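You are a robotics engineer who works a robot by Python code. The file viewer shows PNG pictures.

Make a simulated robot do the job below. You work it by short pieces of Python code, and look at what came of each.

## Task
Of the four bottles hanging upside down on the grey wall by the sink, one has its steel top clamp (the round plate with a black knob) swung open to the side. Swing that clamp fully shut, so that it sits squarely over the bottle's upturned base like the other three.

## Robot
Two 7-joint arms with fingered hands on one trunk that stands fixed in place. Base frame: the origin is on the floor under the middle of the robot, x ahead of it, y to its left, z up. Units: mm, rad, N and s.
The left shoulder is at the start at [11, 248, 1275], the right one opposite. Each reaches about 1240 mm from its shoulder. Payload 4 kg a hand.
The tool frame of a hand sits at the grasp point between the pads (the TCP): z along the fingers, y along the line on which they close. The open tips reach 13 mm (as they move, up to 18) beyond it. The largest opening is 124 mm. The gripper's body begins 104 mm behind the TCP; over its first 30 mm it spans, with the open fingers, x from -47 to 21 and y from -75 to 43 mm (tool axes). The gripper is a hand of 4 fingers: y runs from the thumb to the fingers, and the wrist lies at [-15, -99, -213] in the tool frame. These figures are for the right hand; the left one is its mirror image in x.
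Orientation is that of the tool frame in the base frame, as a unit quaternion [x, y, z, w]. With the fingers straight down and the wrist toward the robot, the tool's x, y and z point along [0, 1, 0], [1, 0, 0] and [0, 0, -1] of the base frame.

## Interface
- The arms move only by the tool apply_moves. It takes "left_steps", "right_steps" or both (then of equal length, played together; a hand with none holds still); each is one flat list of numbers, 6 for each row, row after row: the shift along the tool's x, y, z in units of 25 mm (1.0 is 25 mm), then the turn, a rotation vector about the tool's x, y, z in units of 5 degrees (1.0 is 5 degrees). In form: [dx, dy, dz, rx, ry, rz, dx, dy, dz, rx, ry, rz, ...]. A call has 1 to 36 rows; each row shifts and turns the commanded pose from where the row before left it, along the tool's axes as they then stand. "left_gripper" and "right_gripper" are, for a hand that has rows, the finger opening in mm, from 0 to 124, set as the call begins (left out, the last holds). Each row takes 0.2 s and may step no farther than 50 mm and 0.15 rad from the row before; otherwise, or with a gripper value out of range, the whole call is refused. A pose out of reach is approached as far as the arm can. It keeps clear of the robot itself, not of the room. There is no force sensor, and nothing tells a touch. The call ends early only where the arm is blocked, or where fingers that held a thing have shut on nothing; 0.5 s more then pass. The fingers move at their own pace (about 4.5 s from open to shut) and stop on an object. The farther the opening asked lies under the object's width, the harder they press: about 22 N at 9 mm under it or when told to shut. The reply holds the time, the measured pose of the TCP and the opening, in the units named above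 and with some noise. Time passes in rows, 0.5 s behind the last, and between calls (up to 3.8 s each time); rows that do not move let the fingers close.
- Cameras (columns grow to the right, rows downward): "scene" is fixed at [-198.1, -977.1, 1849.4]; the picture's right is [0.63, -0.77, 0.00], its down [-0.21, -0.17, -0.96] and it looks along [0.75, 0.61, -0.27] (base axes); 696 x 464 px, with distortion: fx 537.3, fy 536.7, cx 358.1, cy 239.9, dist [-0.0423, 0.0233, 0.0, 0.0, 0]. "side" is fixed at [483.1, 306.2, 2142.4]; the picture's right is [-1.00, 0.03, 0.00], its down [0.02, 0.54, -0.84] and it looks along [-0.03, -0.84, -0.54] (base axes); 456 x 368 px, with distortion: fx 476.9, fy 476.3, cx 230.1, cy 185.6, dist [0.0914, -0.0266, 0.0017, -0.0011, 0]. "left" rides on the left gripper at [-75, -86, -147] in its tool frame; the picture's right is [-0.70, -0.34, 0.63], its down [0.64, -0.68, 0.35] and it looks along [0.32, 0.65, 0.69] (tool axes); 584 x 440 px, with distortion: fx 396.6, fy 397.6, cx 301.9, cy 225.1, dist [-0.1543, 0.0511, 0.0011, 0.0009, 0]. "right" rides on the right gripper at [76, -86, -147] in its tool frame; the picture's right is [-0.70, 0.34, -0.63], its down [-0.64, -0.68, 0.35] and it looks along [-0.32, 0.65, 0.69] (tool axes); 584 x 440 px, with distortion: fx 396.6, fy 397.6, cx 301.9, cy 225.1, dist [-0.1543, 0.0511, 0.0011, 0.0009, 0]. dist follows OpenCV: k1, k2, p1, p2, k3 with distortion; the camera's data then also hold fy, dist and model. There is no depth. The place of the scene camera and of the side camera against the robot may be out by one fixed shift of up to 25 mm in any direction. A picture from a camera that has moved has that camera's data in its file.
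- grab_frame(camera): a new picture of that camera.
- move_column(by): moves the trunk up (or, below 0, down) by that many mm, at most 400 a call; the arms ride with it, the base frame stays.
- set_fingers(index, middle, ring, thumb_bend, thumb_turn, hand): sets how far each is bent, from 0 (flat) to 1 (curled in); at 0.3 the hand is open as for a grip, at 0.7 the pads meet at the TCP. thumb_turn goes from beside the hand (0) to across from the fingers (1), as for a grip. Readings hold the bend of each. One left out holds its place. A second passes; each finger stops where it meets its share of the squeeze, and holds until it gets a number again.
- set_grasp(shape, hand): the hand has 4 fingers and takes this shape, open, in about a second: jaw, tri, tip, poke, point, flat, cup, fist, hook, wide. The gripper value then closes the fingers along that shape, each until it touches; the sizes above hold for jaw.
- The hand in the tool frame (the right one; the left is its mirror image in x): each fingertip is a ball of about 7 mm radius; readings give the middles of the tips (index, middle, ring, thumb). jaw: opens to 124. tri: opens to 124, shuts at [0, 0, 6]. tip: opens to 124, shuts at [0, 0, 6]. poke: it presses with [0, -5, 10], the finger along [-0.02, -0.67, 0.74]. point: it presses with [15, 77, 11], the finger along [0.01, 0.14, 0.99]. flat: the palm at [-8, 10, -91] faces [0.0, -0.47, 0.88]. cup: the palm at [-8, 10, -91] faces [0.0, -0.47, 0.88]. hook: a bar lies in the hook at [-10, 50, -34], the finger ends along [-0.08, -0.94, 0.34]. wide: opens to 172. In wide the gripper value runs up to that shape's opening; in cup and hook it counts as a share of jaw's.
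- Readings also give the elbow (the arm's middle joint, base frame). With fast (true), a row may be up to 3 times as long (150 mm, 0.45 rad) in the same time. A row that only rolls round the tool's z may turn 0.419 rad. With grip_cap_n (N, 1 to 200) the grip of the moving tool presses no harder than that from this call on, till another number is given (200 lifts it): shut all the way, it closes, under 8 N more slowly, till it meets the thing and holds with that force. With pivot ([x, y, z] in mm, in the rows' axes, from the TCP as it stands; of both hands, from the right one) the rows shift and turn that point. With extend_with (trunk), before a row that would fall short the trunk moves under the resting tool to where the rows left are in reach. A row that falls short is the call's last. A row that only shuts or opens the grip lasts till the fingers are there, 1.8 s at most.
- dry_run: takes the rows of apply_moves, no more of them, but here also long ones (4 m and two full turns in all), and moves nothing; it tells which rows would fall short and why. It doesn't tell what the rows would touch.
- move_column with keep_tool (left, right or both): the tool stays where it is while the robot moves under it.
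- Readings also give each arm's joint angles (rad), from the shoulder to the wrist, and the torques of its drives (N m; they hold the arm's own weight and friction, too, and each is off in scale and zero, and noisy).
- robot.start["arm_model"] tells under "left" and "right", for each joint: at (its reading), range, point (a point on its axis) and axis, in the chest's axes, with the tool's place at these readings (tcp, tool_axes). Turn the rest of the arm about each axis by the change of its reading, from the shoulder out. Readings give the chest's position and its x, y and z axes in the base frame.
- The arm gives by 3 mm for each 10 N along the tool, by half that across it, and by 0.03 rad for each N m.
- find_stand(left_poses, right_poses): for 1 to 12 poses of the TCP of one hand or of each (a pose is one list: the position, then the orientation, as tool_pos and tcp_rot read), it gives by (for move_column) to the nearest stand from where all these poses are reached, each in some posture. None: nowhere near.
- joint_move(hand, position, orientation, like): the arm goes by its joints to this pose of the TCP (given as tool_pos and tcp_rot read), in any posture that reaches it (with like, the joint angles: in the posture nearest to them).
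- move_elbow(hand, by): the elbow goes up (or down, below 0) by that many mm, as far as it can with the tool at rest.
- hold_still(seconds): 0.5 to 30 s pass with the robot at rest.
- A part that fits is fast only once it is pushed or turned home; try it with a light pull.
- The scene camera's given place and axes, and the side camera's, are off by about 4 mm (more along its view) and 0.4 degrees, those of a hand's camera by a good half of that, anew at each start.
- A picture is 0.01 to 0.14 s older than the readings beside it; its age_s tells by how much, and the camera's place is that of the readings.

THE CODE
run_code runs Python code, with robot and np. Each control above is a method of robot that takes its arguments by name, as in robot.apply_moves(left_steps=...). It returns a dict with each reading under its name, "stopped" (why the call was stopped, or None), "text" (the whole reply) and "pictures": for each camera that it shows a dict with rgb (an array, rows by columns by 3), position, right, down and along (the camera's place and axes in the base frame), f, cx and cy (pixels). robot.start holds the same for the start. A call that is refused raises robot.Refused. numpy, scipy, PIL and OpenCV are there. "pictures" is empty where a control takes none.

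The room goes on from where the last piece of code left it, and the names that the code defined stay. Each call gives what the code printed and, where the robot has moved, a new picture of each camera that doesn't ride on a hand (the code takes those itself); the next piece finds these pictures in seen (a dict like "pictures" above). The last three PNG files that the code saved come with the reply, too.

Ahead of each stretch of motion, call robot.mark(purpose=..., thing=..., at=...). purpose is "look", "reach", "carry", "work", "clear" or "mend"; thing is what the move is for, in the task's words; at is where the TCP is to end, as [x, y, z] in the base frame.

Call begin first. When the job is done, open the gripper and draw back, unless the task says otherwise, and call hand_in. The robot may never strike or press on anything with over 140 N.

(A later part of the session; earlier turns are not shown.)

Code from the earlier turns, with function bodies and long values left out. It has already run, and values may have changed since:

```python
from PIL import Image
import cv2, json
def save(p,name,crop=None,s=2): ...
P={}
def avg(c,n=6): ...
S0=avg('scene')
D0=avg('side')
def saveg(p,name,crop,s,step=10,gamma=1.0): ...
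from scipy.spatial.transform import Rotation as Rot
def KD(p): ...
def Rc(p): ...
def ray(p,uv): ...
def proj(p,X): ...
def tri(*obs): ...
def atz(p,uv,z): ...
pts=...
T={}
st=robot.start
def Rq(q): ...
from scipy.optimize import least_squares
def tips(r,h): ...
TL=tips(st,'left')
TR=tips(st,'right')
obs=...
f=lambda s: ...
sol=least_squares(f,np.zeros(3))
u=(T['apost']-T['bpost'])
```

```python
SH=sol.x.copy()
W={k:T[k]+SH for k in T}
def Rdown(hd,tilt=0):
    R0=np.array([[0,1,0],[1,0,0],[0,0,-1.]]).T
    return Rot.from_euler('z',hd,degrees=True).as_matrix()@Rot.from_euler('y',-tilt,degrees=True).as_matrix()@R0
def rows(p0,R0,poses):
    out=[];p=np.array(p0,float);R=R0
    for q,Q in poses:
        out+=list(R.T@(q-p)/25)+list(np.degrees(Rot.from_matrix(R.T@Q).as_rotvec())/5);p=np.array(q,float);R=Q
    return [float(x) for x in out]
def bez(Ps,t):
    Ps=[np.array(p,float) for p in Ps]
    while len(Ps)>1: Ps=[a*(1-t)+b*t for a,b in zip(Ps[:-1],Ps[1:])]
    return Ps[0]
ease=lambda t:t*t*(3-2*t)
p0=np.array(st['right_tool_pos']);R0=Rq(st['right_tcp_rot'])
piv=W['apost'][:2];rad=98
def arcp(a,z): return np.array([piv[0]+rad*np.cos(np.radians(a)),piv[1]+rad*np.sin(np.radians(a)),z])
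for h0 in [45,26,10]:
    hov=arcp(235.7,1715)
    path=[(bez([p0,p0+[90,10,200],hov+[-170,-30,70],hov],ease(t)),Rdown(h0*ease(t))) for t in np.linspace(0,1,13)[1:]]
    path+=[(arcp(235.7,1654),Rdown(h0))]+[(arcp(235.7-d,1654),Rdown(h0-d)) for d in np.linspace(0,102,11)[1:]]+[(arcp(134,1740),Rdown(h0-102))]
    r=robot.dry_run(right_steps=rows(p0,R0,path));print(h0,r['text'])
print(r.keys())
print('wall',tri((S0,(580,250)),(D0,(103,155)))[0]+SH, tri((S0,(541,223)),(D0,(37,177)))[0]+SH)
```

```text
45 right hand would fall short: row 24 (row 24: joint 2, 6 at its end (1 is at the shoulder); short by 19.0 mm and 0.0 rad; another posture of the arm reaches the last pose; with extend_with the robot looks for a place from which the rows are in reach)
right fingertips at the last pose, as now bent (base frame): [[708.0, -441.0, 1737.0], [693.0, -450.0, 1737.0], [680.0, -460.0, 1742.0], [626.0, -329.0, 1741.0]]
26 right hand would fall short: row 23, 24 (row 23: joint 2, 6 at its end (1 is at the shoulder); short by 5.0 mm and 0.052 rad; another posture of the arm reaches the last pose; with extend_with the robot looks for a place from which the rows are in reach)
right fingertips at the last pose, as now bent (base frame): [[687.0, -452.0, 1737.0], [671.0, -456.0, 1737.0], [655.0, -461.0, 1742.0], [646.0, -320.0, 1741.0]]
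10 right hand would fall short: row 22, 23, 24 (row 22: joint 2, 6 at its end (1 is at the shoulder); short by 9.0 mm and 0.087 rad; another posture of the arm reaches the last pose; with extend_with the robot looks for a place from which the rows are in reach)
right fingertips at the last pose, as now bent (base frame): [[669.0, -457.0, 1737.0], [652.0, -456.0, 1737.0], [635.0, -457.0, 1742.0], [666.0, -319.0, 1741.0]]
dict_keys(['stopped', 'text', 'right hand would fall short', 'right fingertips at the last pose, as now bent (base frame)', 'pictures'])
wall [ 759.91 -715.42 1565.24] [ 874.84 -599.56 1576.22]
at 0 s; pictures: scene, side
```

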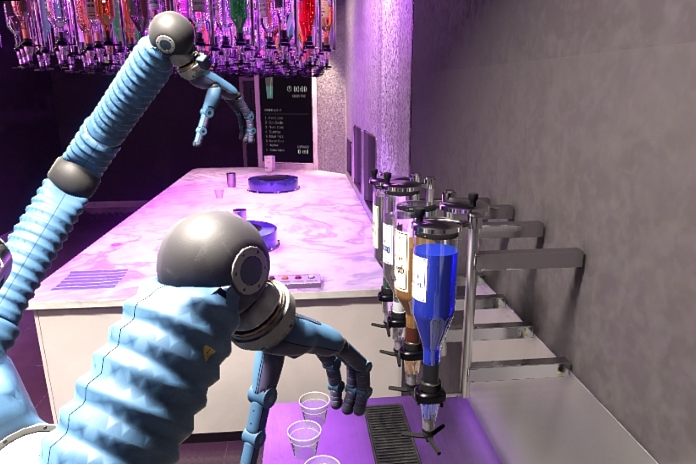

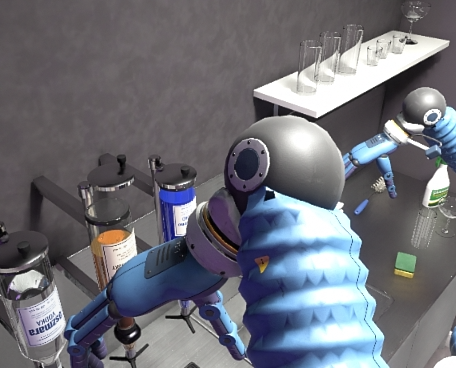

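```python
AM=st['arm_model']['right']
def fk(q,r=st):
    C=np.array(r['chest axes']).T;c=np.array(r['chest position'])
    R=np.eye(3);t=np.zeros(3);pts=[]
    for i in range(7):
        a=np.array(AM['axis'][i]);p=np.array(AM['point'][i]);pts.append(R@p+t)
        Ri=Rot.from_rotvec(a/np.linalg.norm(a)*(q[i]-AM['at'][i])).as_matrix()
        t=R@(p-Ri@p)+t;R=R@Ri
    return C@(R@np.array(AM['tcp'])+t)+c, C@R@np.array(AM['tool_axes']).T, np.array(pts)@C.T+c
rg=np.array(AM['range'])
def ik(p,R,q0):
    def f(q):
        P_,R_,_=fk(q);return np.r_[(P_-p),300*Rot.from_matrix(R_@R.T).as_rotvec(),2*(q-q0)]
    s=least_squares(f,np.clip(q0,rg[:,0]+1e-3,rg[:,1]-1e-3),bounds=(rg[:,0],rg[:,1]));return s.x,np.linalg.norm(s.fun[:6])
def segd(X,a,b):
    t=np.clip((X-a)@(b-a)/((b-a)@(b-a)),0,1);return np.linalg.norm(a+t*(b-a)-X)
nw=np.array([-0.718,0.696,0]);pw=np.array([760,-715,0])
for h0,tl in [(48,8)]:
    hov=arcp(235.7,1705)
    path=[(bez([p0,p0+[90,10,200],hov+[-170,-30,70],hov],ease(t)),Rdown(h0*ease(t),tl*ease(t))) for t in np.linspace(0,1,13)[1:]]
    path+=[(arcp(235.7,1654),Rdown(h0,tl))]+[(arcp(235.7-d,1654),Rdown(h0-d,tl)) for d in np.linspace(0,102,11)[1:]]+[(arcp(134,1720)+[-10,10,0],Rdown(h0-100,tl))]
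    r=robot.dry_run(right_steps=rows(p0,R0,path));print(h0,r['text'])
    q=np.array(st['right_joint angles'])
    for p,R in path:
        q,e=ik(p,R,q);_,_,J=fk(q)
        print(p,q,round(e,1),'elb',J[3].round(),'wr',J[5].round(),'dblue',round(segd(W['bknob'],J[3],J[5])),round(segd(W['bknob'],J[4],J[5])),'wall',round((J[3]-pw)@nw),round((J[5]-pw)@nw))
# shelf corner: on the wall plane
o,d=ray(D0,(254,90));X=o+d*((pw-SH-o)@nw)/(d@nw)+SH;print('shelf',X,atz(D0,(316,114),X[2]-SH[2])+SH,atz(D0,(449,41),X[2]-SH[2])+SH)
```

```text
48 every row is in reach
right fingertips at the last pose, as now bent (base frame): [[702.0, -427.0, 1726.0], [688.0, -437.0, 1726.0], [675.0, -448.0, 1732.0], [611.0, -323.0, 1711.0]]
[ 145.83 -629.66 1506.97] [ 1.38  2.23 -0.43  2.01  2.19 -1.7   0.1 ] 0.0 elb [-282. -669. 1369.] wr [  46. -646. 1720.] dblue 528 528 wall 781 560
[ 163.28 -627.44 1537.75] [ 1.29  2.19 -0.33  1.95  2.21 -1.71  0.08] 0.0 elb [-258. -679. 1393.] wr [  63. -649. 1750.] dblue 518 518 wall 756 547
[ 195.15 -622.9  1580.13] [ 1.12  2.15 -0.19  1.85  2.25 -1.7   0.04] 0.0 elb [-225. -686. 1432.] wr [  94. -651. 1791.] dblue 499 499 wall 727 522
[ 243.12 -615.47 1626.09] [ 0.89  2.15 -0.02  1.74  2.31 -1.66 -0.03] 0.0 elb [-187. -682. 1485.] wr [ 142. -653. 1836.] dblue 473 473 wall 703 487
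[ 306.04 -605.17 1668.36] [ 0.64  2.19  0.13  1.6   2.39 -1.6  -0.14] 0.0 elb [-141. -670. 1542.] wr [ 206. -654. 1876.] dblue 439 439 wall 678 441
[ 379.5  -592.71 1701.4 ] [ 0.4   2.23  0.25  1.45  2.48 -1.55 -0.27] 0.0 elb [ -82. -652. 1592.] wr [ 282. -653. 1907.] dblue 401 401 wall 649 387
[ 456.64 -579.33 1722.01] [ 0.18  2.29  0.36  1.3   2.57 -1.52 -0.4 ] 0.0 elb [ -16. -631. 1628.] wr [ 363. -651. 1926.] dblue 364 365 wall 615 330
[ 529.79 -566.47 1729.77] [-0.02  2.34  0.45  1.15  2.66 -1.52 -0.53] 0.0 elb [  53. -610. 1649.] wr [ 440. -649. 1932.] dblue 324 329 wall 581 276
[ 592.2  -555.43 1726.96] [-0.18  2.39  0.52  1.01  2.73 -1.53 -0.64] 0.0 elb [ 115. -591. 1655.] wr [ 508. -647. 1927.] dblue 283 292 wall 550 228
[ 639.26 -547.09 1718.1 ] [-0.3   2.42  0.57  0.9   2.78 -1.55 -0.73] 0.0 elb [ 164. -574. 1653.] wr [ 560. -646. 1917.] dblue 246 258 wall 526 192
[ 668.54 -541.91 1708.96] [-0.38  2.45  0.6   0.83  2.81 -1.57 -0.78] 0.0 elb [ 195. -564. 1648.] wr [ 593. -645. 1907.] dblue 221 234 wall 511 169
[ 678.7  -540.12 1705.  ] [-0.41  2.46  0.61  0.8   2.82 -1.58 -0.8 ] 0.0 elb [ 206. -560. 1646.] wr [ 604. -645. 1902.] dblue 212 226 wall 506 160
[ 678.7  -540.12 1654.  ] [-0.36  2.38  0.58  0.98  2.78 -1.47 -0.79] 0.0 elb [ 180. -591. 1630.] wr [ 604. -645. 1851.] dblue 197 208 wall 502 160
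[ 665.24 -529.06 1654.  ] [-0.25  2.38  0.5   1.12  2.72 -1.33 -0.61] 0.0 elb [ 140. -596. 1642.] wr [ 573. -619. 1851.] dblue 203 211 wall 528 201
[ 653.94 -515.79 1654.  ] [-0.15  2.4   0.41  1.24  2.65 -1.21 -0.42] 0.0 elb [ 106. -588. 1659.] wr [ 548. -588. 1851.] dblue 205 210 wall 558 241
[ 645.18 -500.73 1654.  ] [-0.07  2.45  0.31  1.33  2.6  -1.11 -0.23] 0.0 elb [  77. -569. 1682.] wr [ 528. -553. 1851.] dblue 205 207 wall 592 279
[ 639.22 -484.36 1654.  ] [-0.01  2.54  0.22  1.41  2.56 -1.03 -0.04] 0.0 elb [  55. -536. 1708.] wr [ 514. -515. 1851.] dblue 206 207 wall 631 315
[ 636.25 -467.19 1654.  ] [ 0.    2.57  0.24  1.46  2.4  -1.02  0.23] 0.0 elb [  48. -523. 1717.] wr [ 508. -475. 1851.] dblue 211 212 wall 645 348
[ 636.38 -449.77 1654.  ] [-0.01  2.57  0.32  1.5   2.21 -1.08  0.51] 0.0 elb [  54. -521. 1718.] wr [ 509. -435. 1851.] dblue 220 221 wall 642 375
[ 639.58 -432.64 1654.  ] [-0.05  2.57  0.41  1.51  2.05 -1.19  0.76] 0.0 elb [  71. -519. 1718.] wr [ 516. -396. 1851.] dblue 230 232 wall 632 397
[ 645.77 -416.35 1654.  ] [-0.12  2.57  0.52  1.5   1.92 -1.34  0.98] 0.0 elb [  97. -516. 1715.] wr [ 531. -358. 1851.] dblue 239 241 wall 615 413
[ 654.74 -401.42 1654.  ] [-0.2   2.57  0.64  1.46  1.8  -1.51  1.16] 0.0 elb [ 133. -513. 1709.] wr [ 552. -324. 1851.] dblue 241 243 wall 591 422
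[ 666.22 -388.31 1654.  ] [-0.32  2.57  0.78  1.41  1.69 -1.7   1.32] 0.0 elb [ 178. -509. 1695.] wr [ 579. -294. 1851.] dblue 233 234 wall 561 423
[ 655.85 -378.66 1720.  ] [-0.39  2.57  0.99  1.27  1.6  -1.84  1.21] 0.0 elb [ 203. -505. 1687.] wr [ 565. -287. 1917.] dblue 254 255 wall 546 437
shelf [  368.78 -1118.59  1565.57] [ 207.82 -933.64 1565.57] [ -429.37 -1587.51  1565.57]
at 0 s; pictures: scene, side
```

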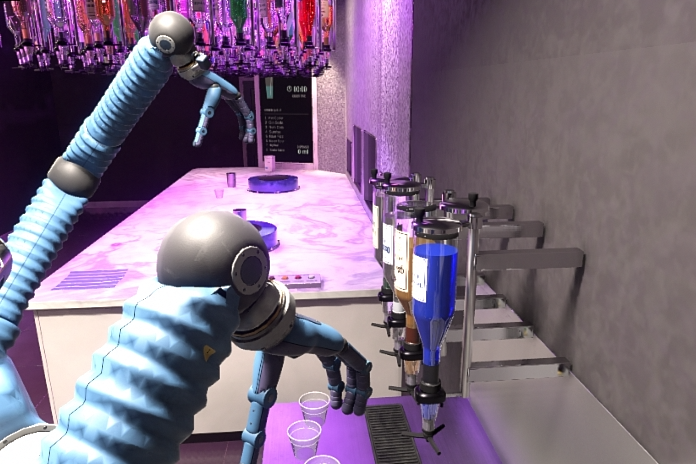

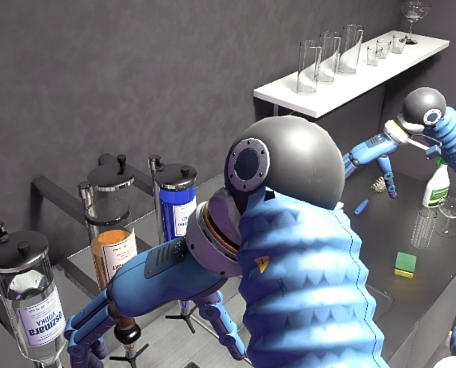

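```python
h0,tl=48,8
hov=arcp(235.7,1700)
ctrl=[p0,p0+[90,10,200],hov+[-150,-30,70],hov]
ts=np.linspace(0,1,400);B=np.array([bez(ctrl,t) for t in ts]);s=np.r_[0,np.cumsum(np.linalg.norm(np.diff(B,axis=0),axis=1))]
path=[(bez(ctrl,np.interp(ease(t)*s[-1],s,ts)),Rdown(h0*ease(t),tl*ease(t))) for t in np.linspace(0,1,22)[1:]]
rw=rows(p0,R0,path);print(np.linalg.norm(np.reshape(rw,(-1,6))[:,:3],axis=1).max()*25)
robot.mark(purpose='reach',thing='black knob of the open top clamp',at=[float(x) for x in hov])
r=robot.apply_moves(right_steps=rw,right_gripper=48);print(r['text']);r1=r
cmd=path[-1]
H1=avg('right',4);S1=avg('scene',4);D1=avg('side',4)
save(H1,'a.png',None,2)
saveg(S1,'b.png',(380,120,540,260),7,gamma=0.8)
saveg(D1,'c.png',(60,100,210,240),7,gamma=0.7)
for k in W: print(k,proj(H1,W[k])*2)
```

```text
45.24287816323736
time_s: 5.5
left_tool_pos: [536.6, -10.7, 1735.0]
left_tcp_rot: [0.707, 0.707, 0.001, -0.001]
left_finger_gap: 123.5
left_shape: jaw
left_bend: [0.3, 0.3, 0.3, 0.3, 0.98]
left_fingertips: [[-8.3, 69.0, 4.8], [8.8, 68.6, 4.7], [26.5, 70.3, -0.5], [-0.3, -68.7, 0.9]]
left_joint angles: [2.356, 0.3, -1.18, 1.333, 1.599, -2.016, 1.065]
left_joint torques: [35.42, 3.46, 11.38, -8.54, -0.37, 0.46, 0.56]
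left_elbow: [364.1, 367.7, 1639.7]
right_tool_pos: [677.2, -539.0, 1703.3]
right_tcp_rot: [0.358, 0.931, 0.062, 0.025]
right_finger_gap: 48.6
right_shape: jaw
right_bend: [0.55, 0.54, 0.54, 0.54, 1.0]
right_fingertips: [[8.4, 31.3, 4.6], [-9.3, 32.3, 4.8], [-25.2, 31.7, 0.4], [0.7, -31.7, 7.6]]
right_joint angles: [-0.517, 2.36, 1.028, 0.836, 2.492, -1.635, -0.654]
right_joint torques: [42.28, 35.92, 7.57, -4.09, 0.65, 0.37, 0.13]
right_elbow: [222.5, -595.0, 1604.4]
right joints allow a turn about the tool's z of: [2.269, -0.524]
trunk travel left (down, up): [-430.0, 47.0]
chest position: [-24.3, -2.8, 1273.4]
chest axes: [[0.9999, 0.0, -0.0102], [0.0, 1.0, 0.0028], [0.0102, -0.0028, 0.9999]]
aknob [[454.65 687.85]]
bknob [[-156.73  624.56]]
vknob [[510.64  92.49]]
apost [[513.78 443.06]]
bpost [[228.44 905.27]]
abase [[341.89 355.8 ]]
aplate [[444.01 613.87]]
bplate [[-35.37 750.62]]
bvalve [[-121.98  881.09]]
at 5 s; pictures: scene, side, a.png, b.png, c.png
```

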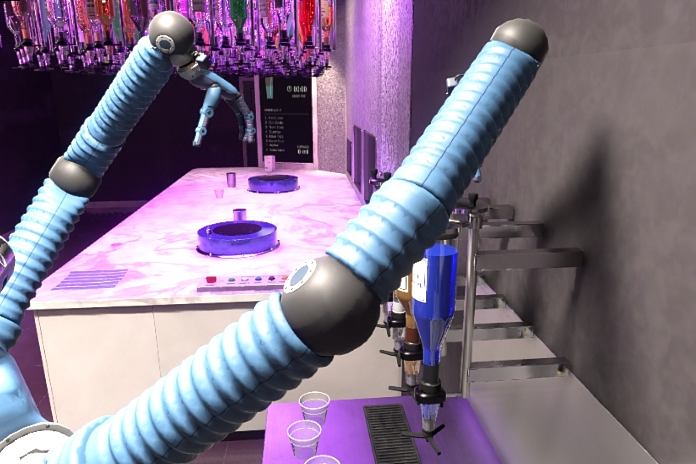

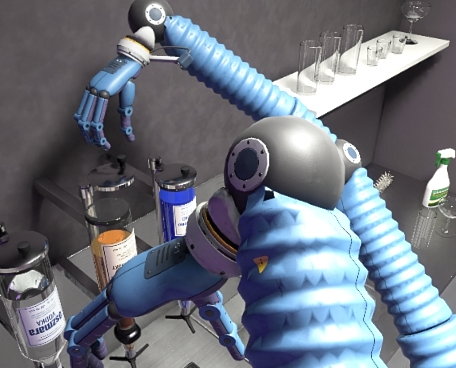

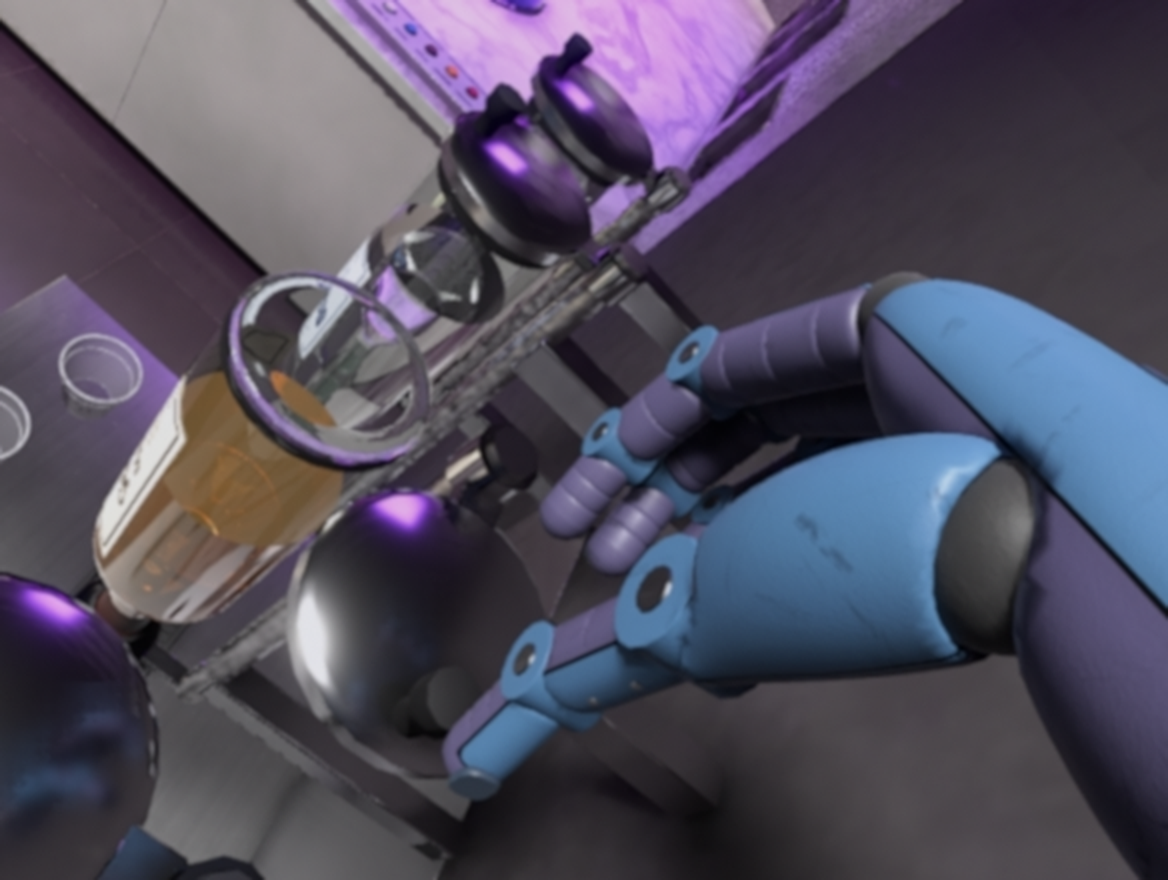

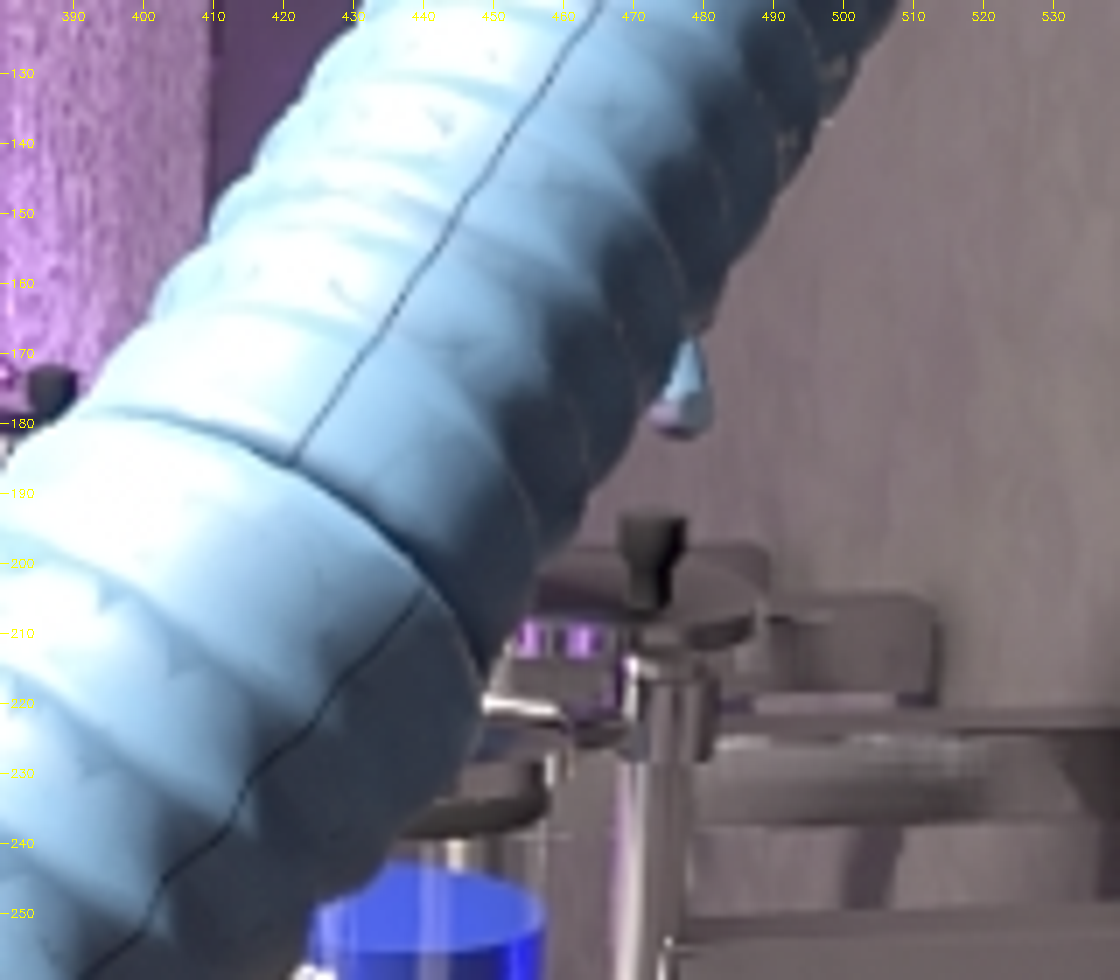

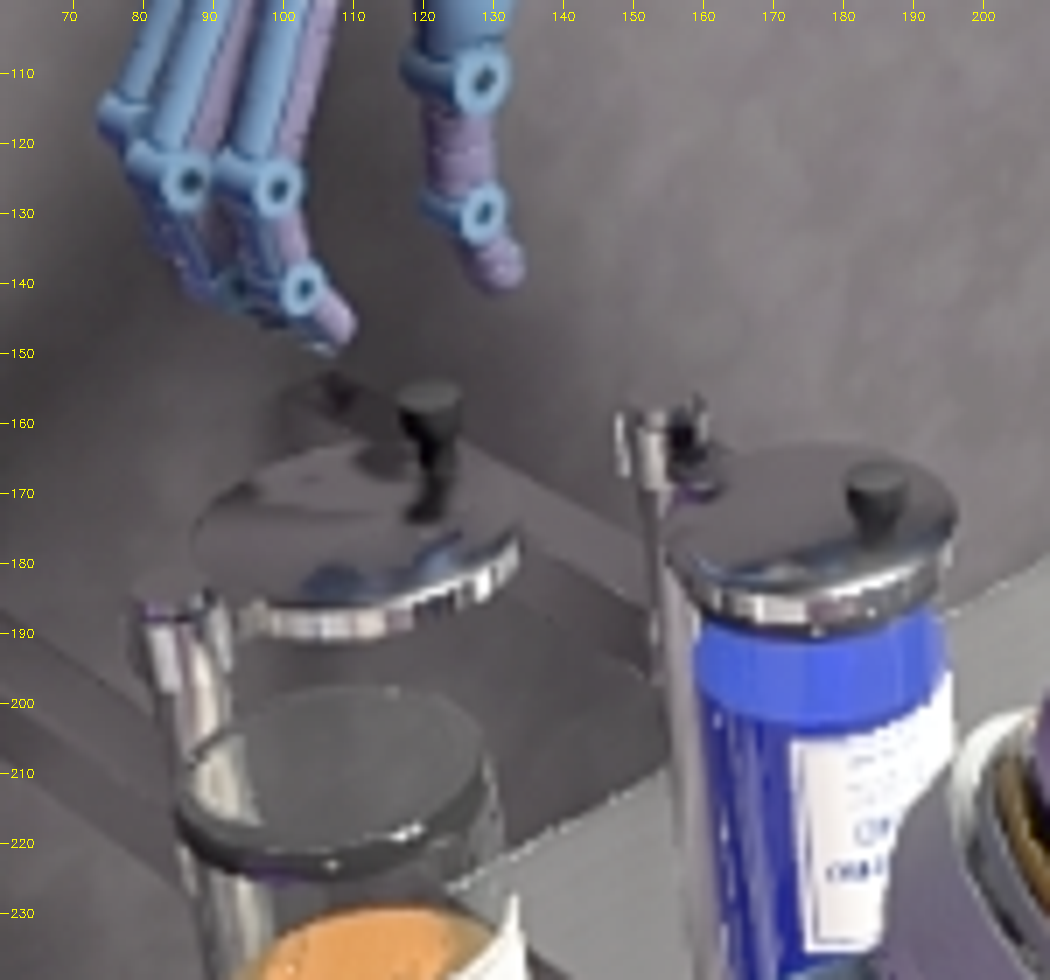

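```python
T1=tips(r1,'right');print(T1)
print('thumb tri',tri((S1,(476.7,178)),(D1,(131,138))))
print(proj(S1,T1-SH),proj(D1,T1-SH),proj(H1,T1))
obs=[(S1,T1[3],(476.7,178)),(D1,T1[3],(131,138)),(D1,T1[0],(106.8,145.8))]
sol=least_squares(f,np.zeros(3));print(sol.x,sol.fun)
print({k:v for k,v in H1.items() if k!='rgb'})
g=robot.grab_frame(camera='right');print(g['text'])
saveg(H1,'a.png',(130,190,340,410),5,gamma=0.55)
saveg(H1,'b.png',(100,110,290,260),6,gamma=0.7)
```

```text
[[ 692.16 -509.89 1702.9 ]
 [ 705.98 -521.   1702.87]
 [ 716.99 -532.52 1707.19]
 [ 656.33 -561.11 1691.54]]
thumb tri (array([ 653.01, -547.49, 1704.08]), array([0.51, 0.51]))
[[462.79 166.3 ]
 [471.77 166.06]
 [480.33 163.67]
 [478.64 177.5 ]] [[107.92 144.26]
 [101.58 141.6 ]
 [ 96.53 136.84]
 [131.79 136.98]] [[285.14 257.48]
 [309.65 277.06]
 [335.42 293.77]
 [240.58 379.04]]
[  3.03 -13.84 -12.42] [ 0.14 -0.25 -0.05  0.36  0.15 -0.05]
{'position': array([ 550.7, -564.8, 1835.9]), 'right': array([ 0.68, -0.28,  0.67]), 'down': array([ 0.06, -0.9 , -0.43]), 'along': array([ 0.73,  0.33, -0.6 ]), 'f': 396.6, 'cx': 301.9, 'cy': 225.1, 'fy': 397.6, 'dist': array([-0.15,  0.05,  0.  ,  0.  ,  0.  ]), 'model': 'radial', 'age_s': 0.03}
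taken
at 5 s; pictures: a.png, b.png
```

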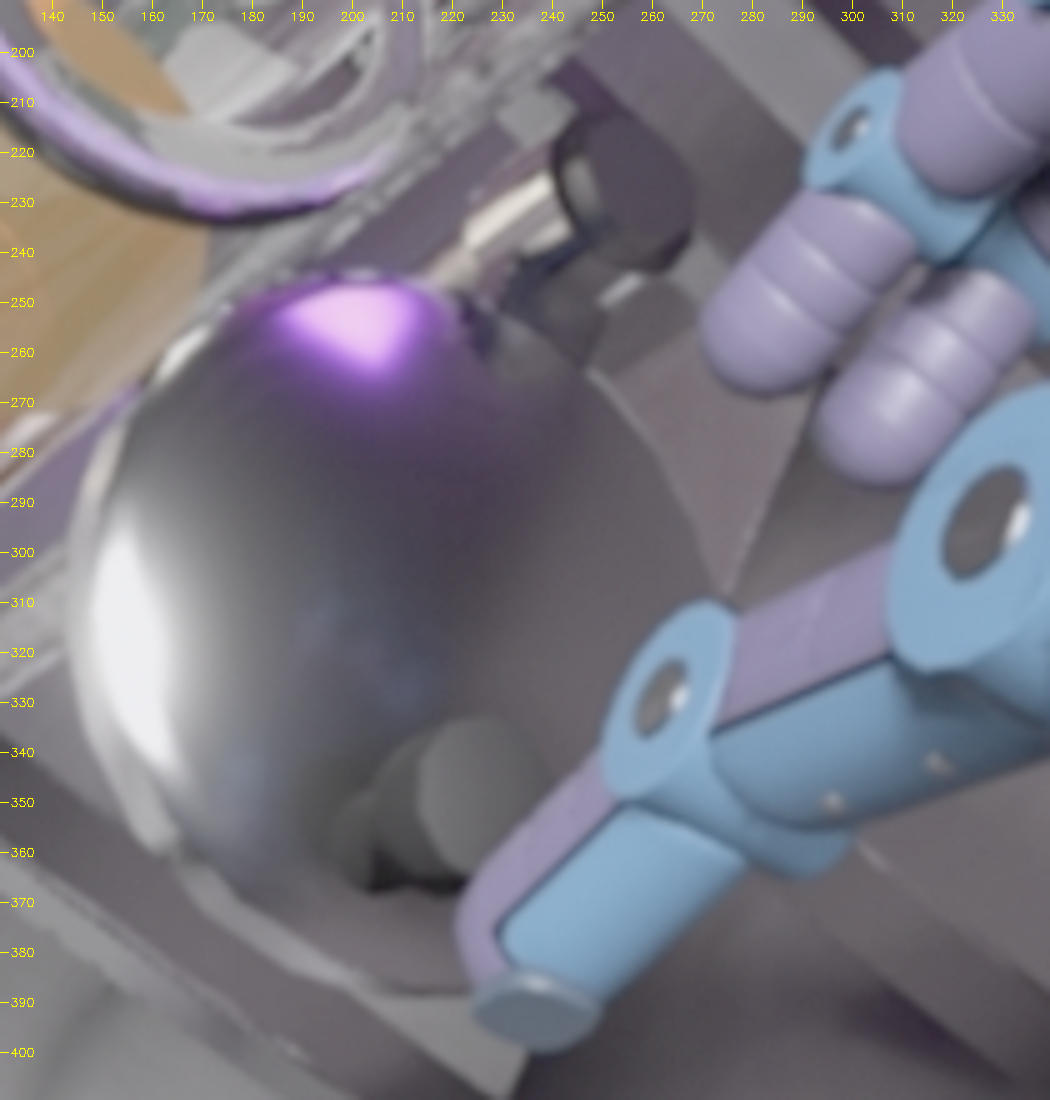

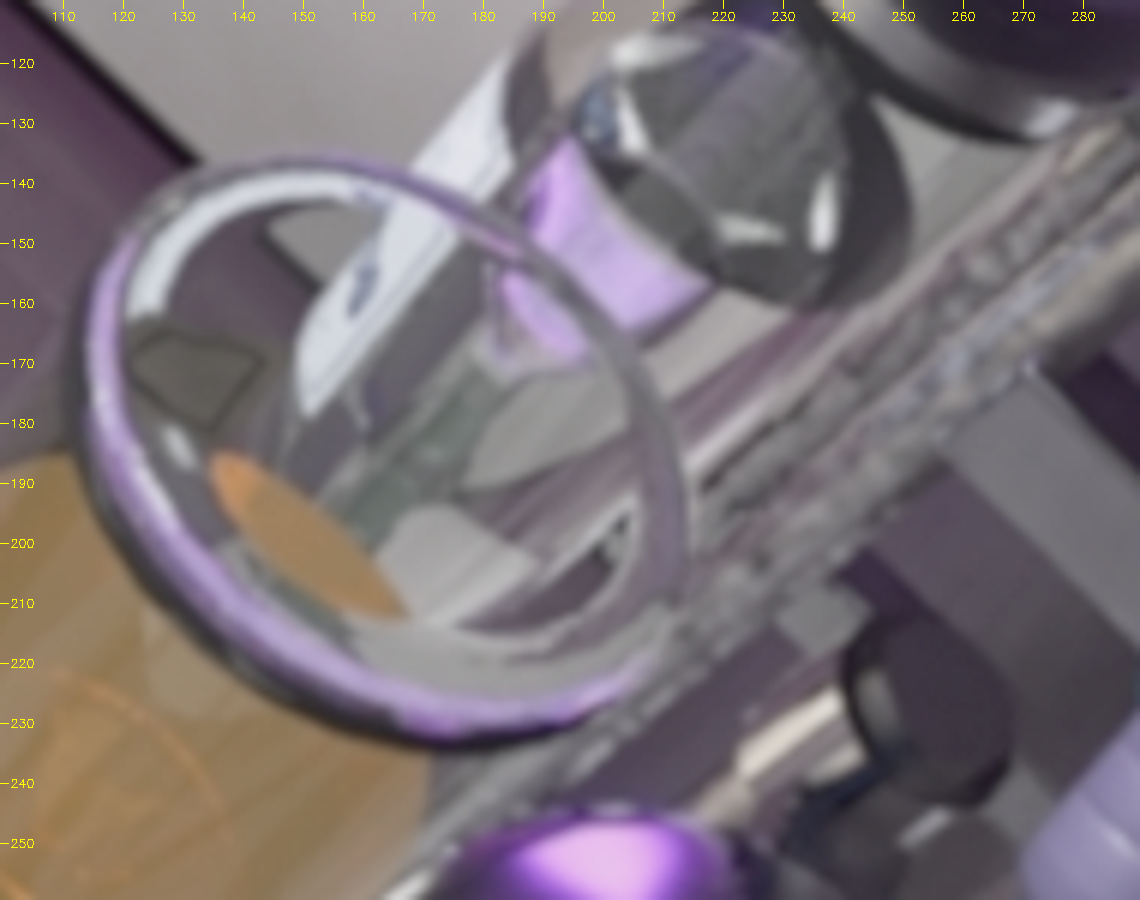

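```python
SH=sol.x.copy()
def sh(p): q=dict(p);q['position']=p['position']+SH;return q
W={k:T[k]+SH for k in T}
for k,uv in {'aknob':(229,351),'apost':(256.5,230),'abase':(166,185),'vknob':(257,50)}.items():
    print(k,W[k],proj(H1,W[k]),uv,tri((sh(S0),pts[k][0]),(sh(D0),pts[k][1]),(H1,uv)))
def circfit(obsl,x0,zfix=None):
    def g(x):
        z=x[2] if zfix is None else zfix
        return np.concatenate([[np.linalg.norm(atz(p,uv,z)[:2]-x[:2])-x[3] for uv in L] for p,L in obsl])
    s=least_squares(g,x0);return s.x,np.abs(s.fun).max()
ringH=np.array([(113.5,170),(119,151),(135,138),(152,135),(175,141),(195,155),(209,175),(214,198),(209,217),(195,228),(175,231),(150,223),(130,206),(117,187)])+2
ringD=[(85.3,212),(90,205),(100,199.5),(112,197.7),(123,200.5),(128.5,206),(125,213),(115,218),(103,220),(91,218)]
print('ring',circfit([(H1,ringH),(sh(D0),ringD)],[686,-419,1620,42]))
plH=np.array([(146.5,310),(151,284),(163,263),(180,249),(202,244.5),(222,249),(248,264),(262,281),(274,306),(215,389),(190,381),(165,359),(151,335)])+2
plD=[(87,177),(92,170),(101,165),(112,163),(130,166.5),(133.5,173),(127,180),(116,184.5),(103,186),(91,183)]
print('plate',circfit([(H1,plH),(sh(D0),plD)],[696,-519,1634,48]))
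```

```text
aknob [ 676.92 -544.94 1658.68] [[228.29 351.3 ]] (229, 351) (array([ 677.08, -544.87, 1658.76]), array([1.06, 0.88, 0.24]))
apost [ 732.72 -463.18 1647.88] [[257.82 225.92]] (256.5, 230) (array([ 732.39, -464.46, 1647.15]), array([1.31, 0.97, 1.47]))
abase [ 686.14 -418.96 1622.14] [[170.94 181.81]] (166, 185) (array([ 684.8 , -420.08, 1621.29]), array([0.9 , 2.29, 2.25]))
vknob [ 777.77 -278.17 1660.78] [[255.95  48.01]] (257, 50) (array([ 778.4 , -278.83, 1660.39]), array([1.45, 0.65, 1.09]))
ring (array([ 685.49, -420.02, 1622.32,   37.51]), np.float64(3.541024311668046))
plate (array([ 694.98, -519.55, 1635.03,   44.91]), np.float64(3.562533184068087))
at 5 s; pictures: none, as the robot has not moved
```

```python
piv=np.array([732.4,-464.0]);rad=98.0;a0=235.6
Rm=Rq(r1['right_tcp_rot']);pm=np.array(r1['right_tool_pos'])
print(pm+Rm@[76,-86,-147],H1['position'])
hd=lambda h:np.array([np.cos(np.radians(h)),np.sin(np.radians(h)),0])
G=arcp(a0,1655.5)-1.5*hd(h0)
base=(pm+cmd[0])/2
path=[(base+(G-base)*ease(t),Rdown(h0,tl)) for t in np.linspace(0,1,7)[1:]]
robot.mark(purpose='reach',thing='black knob of the open top clamp',at=[float(x) for x in G])
r2=robot.apply_moves(right_steps=rows(base,Rdown(h0,tl),path),right_gripper=36);print(G,r2['text'][r2['text'].find('right_tool'):],r2['stopped'])
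def look():
    H=avg('right',4);S=avg('scene',4);D=avg('side',4)
    saveg(H,'a.png',(0,60,420,420),3,step=20,gamma=0.65)
    saveg(S,'b.png',(360,140,520,260),7,gamma=0.8)
    saveg(D,'c.png',(60,120,210,250),7,gamma=0.7)
    return H,S,D
H2,S2,D2=look();print(tips(r2,'right'))
```

```text
[ 550.32 -565.7  1837.35] [ 550.7 -564.8 1835.9]
[ 676.03 -545.98 1655.5 ] right_tool_pos: [675.2, -544.9, 1655.5]
right_tcp_rot: [0.358, 0.931, 0.062, 0.025]
right_finger_gap: 35.9
right_shape: jaw
right_bend: [0.59, 0.58, 0.58, 0.58, 1.0]
right_fingertips: [[7.1, 25.0, 4.6], [-9.3, 24.2, 4.6], [-24.6, 25.4, 0.0], [0.2, -25.9, 6.5]]
right_joint angles: [-0.504, 2.271, 1.012, 0.99, 2.464, -1.56, -0.634]
right_joint torques: [40.94, 39.9, 9.19, -4.4, 0.58, 0.45, 0.06]
right_elbow: [201.5, -625.3, 1577.5]
right joints allow a turn about the tool's z of: [2.443, -0.698]
trunk travel left (down, up): [-430.0, 47.0]
chest position: [-23.7, -4.1, 1274.1]
chest axes: [[0.9999, 0.0001, -0.0102], [0.0, 1.0, 0.0033], [0.0102, -0.0033, 0.9999]] None
[[ 686.95 -521.3  1654.26]
 [ 698.59 -532.88 1654.19]
 [ 710.32 -542.69 1658.94]
 [ 658.45 -563.19 1645.6 ]]
at 7 s; pictures: scene, side, a.png, b.png, c.png
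```

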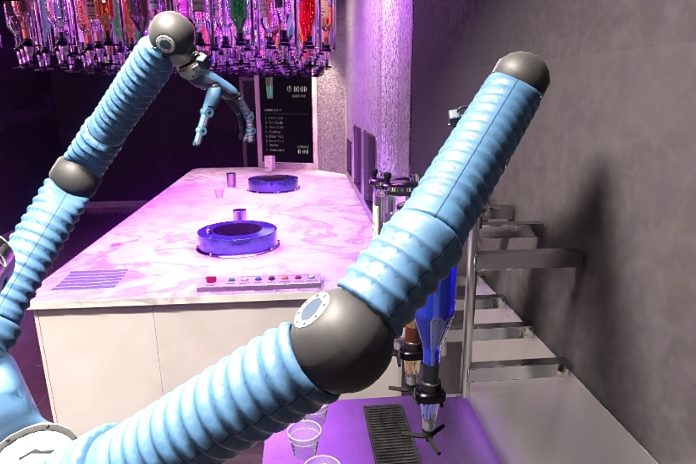

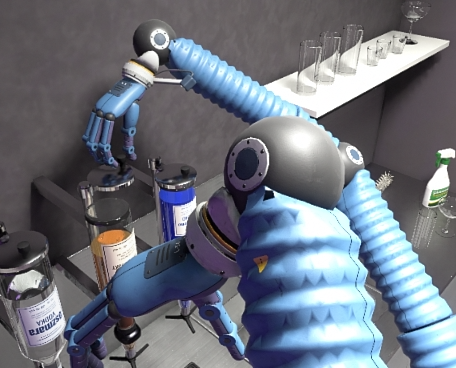

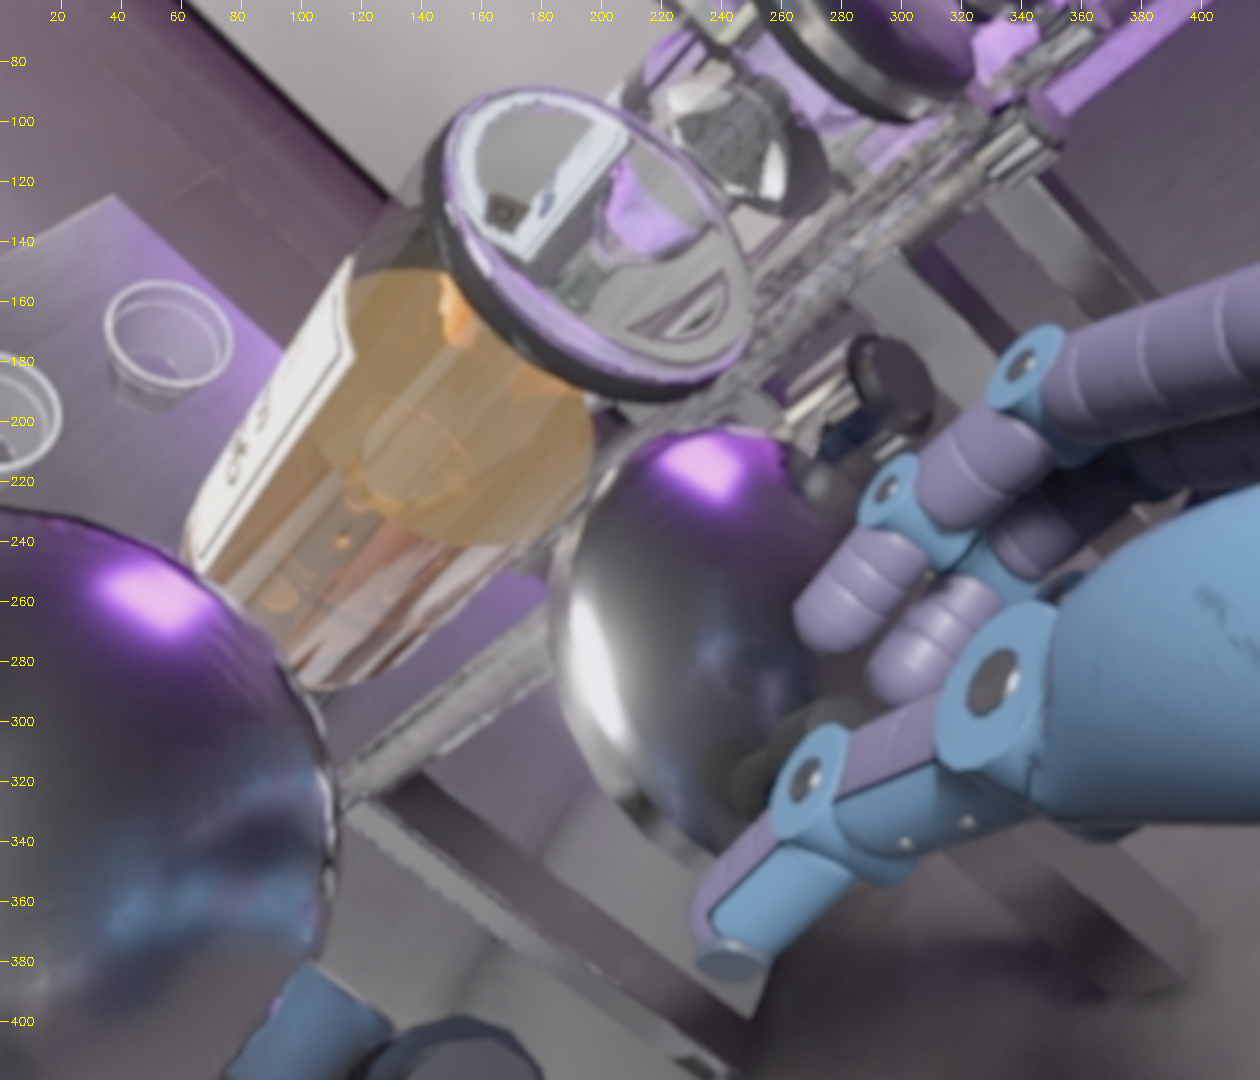

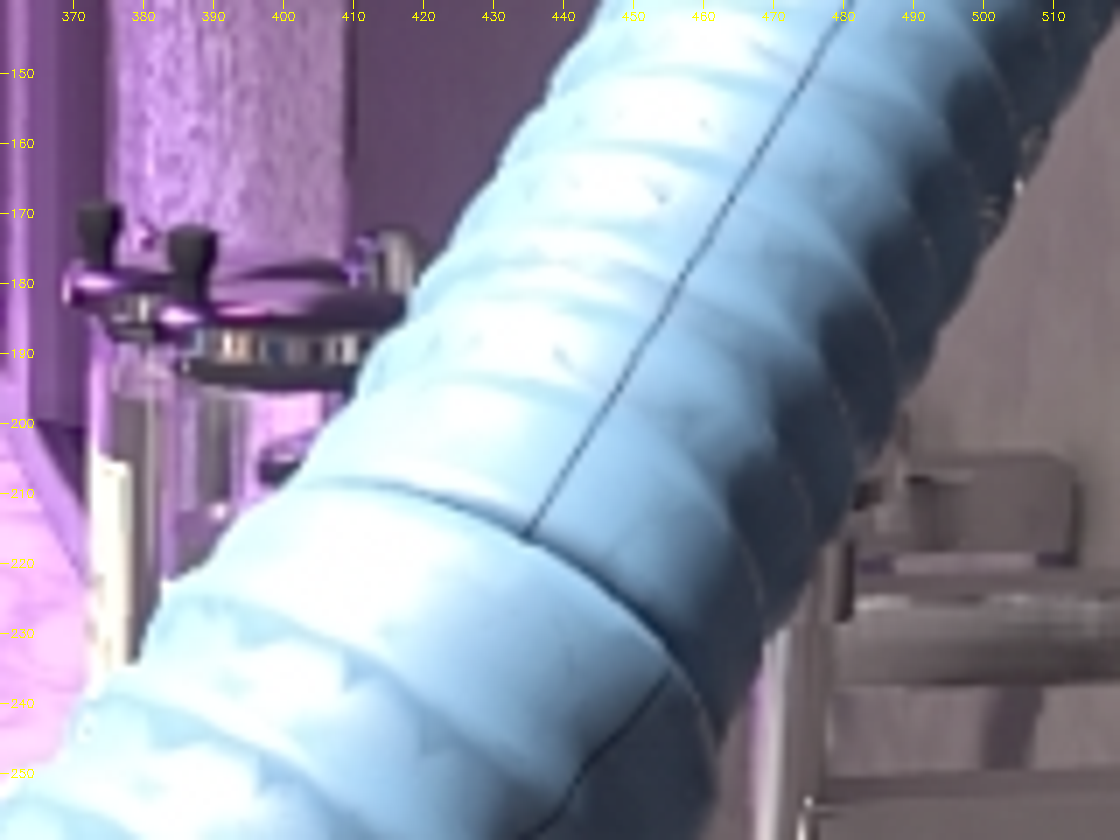

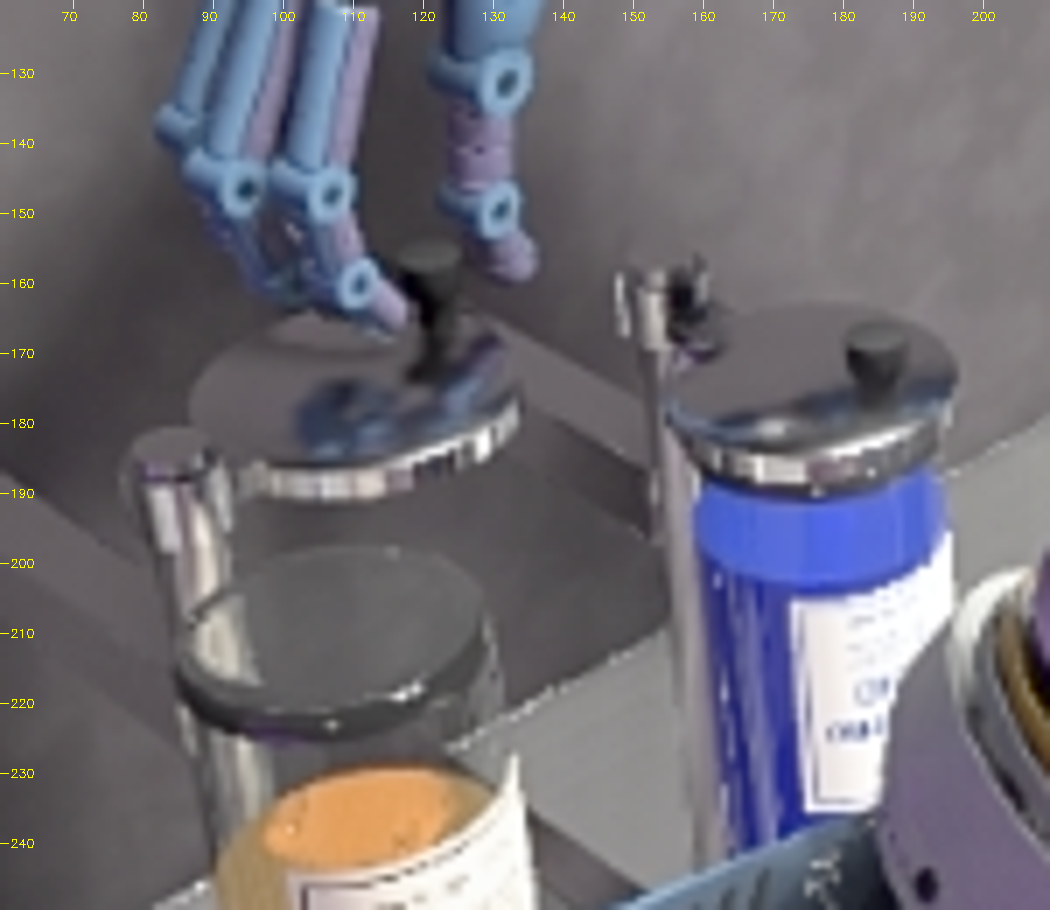

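```python
G2=G+[0.3,-0.5,-2.2]
robot.mark(purpose='reach',thing='black knob of the open top clamp',at=[float(x) for x in G2])
Rg=Rdown(h0,tl)
path=[((G+G2)/2,Rg)]+[(G2,Rg)]*5
r3=robot.apply_moves(right_steps=rows(G,Rg,path),right_gripper=0,grip_cap_n=15)
def rep(r): print(r['text'][r['text'].find('right_tool'):],r['stopped']);print(tips(r,'right'))
rep(r3)
H3,S3,D3=look()
```

```text
right_tool_pos: [674.3, -545.2, 1653.3]
right_tcp_rot: [0.358, 0.931, 0.063, 0.025]
right_finger_gap: 12.1
right_shape: jaw
right_bend: [0.69, 0.68, 0.71, 0.64, 1.0]
right_fingertips: [[7.8, 9.7, 4.2], [-8.8, 10.0, 5.0], [-25.4, 3.9, -0.4], [-0.5, -15.7, 6.1]]
right_joint angles: [-0.504, 2.265, 1.012, 0.997, 2.464, -1.557, -0.632]
right_joint torques: [40.94, 39.27, 9.34, -4.61, 0.45, 0.67, 0.15]
right_elbow: [200.0, -629.4, 1579.6]
right joints allow a turn about the tool's z of: [2.443, -0.698]
trunk travel left (down, up): [-430.0, 47.0]
chest position: [-23.8, -3.8, 1274.1]
chest axes: [[0.9999, 0.0, -0.0101], [0.0, 1.0, 0.0031], [0.0101, -0.0031, 0.9999]] None
[[ 675.33 -532.42 1650.44]
 [ 687.93 -543.24 1649.71]
 [ 695.71 -559.39 1654.26]
 [ 664.81 -556.48 1645.13]]
at 9 s; pictures: scene, side, a.png, b.png, c.png
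```

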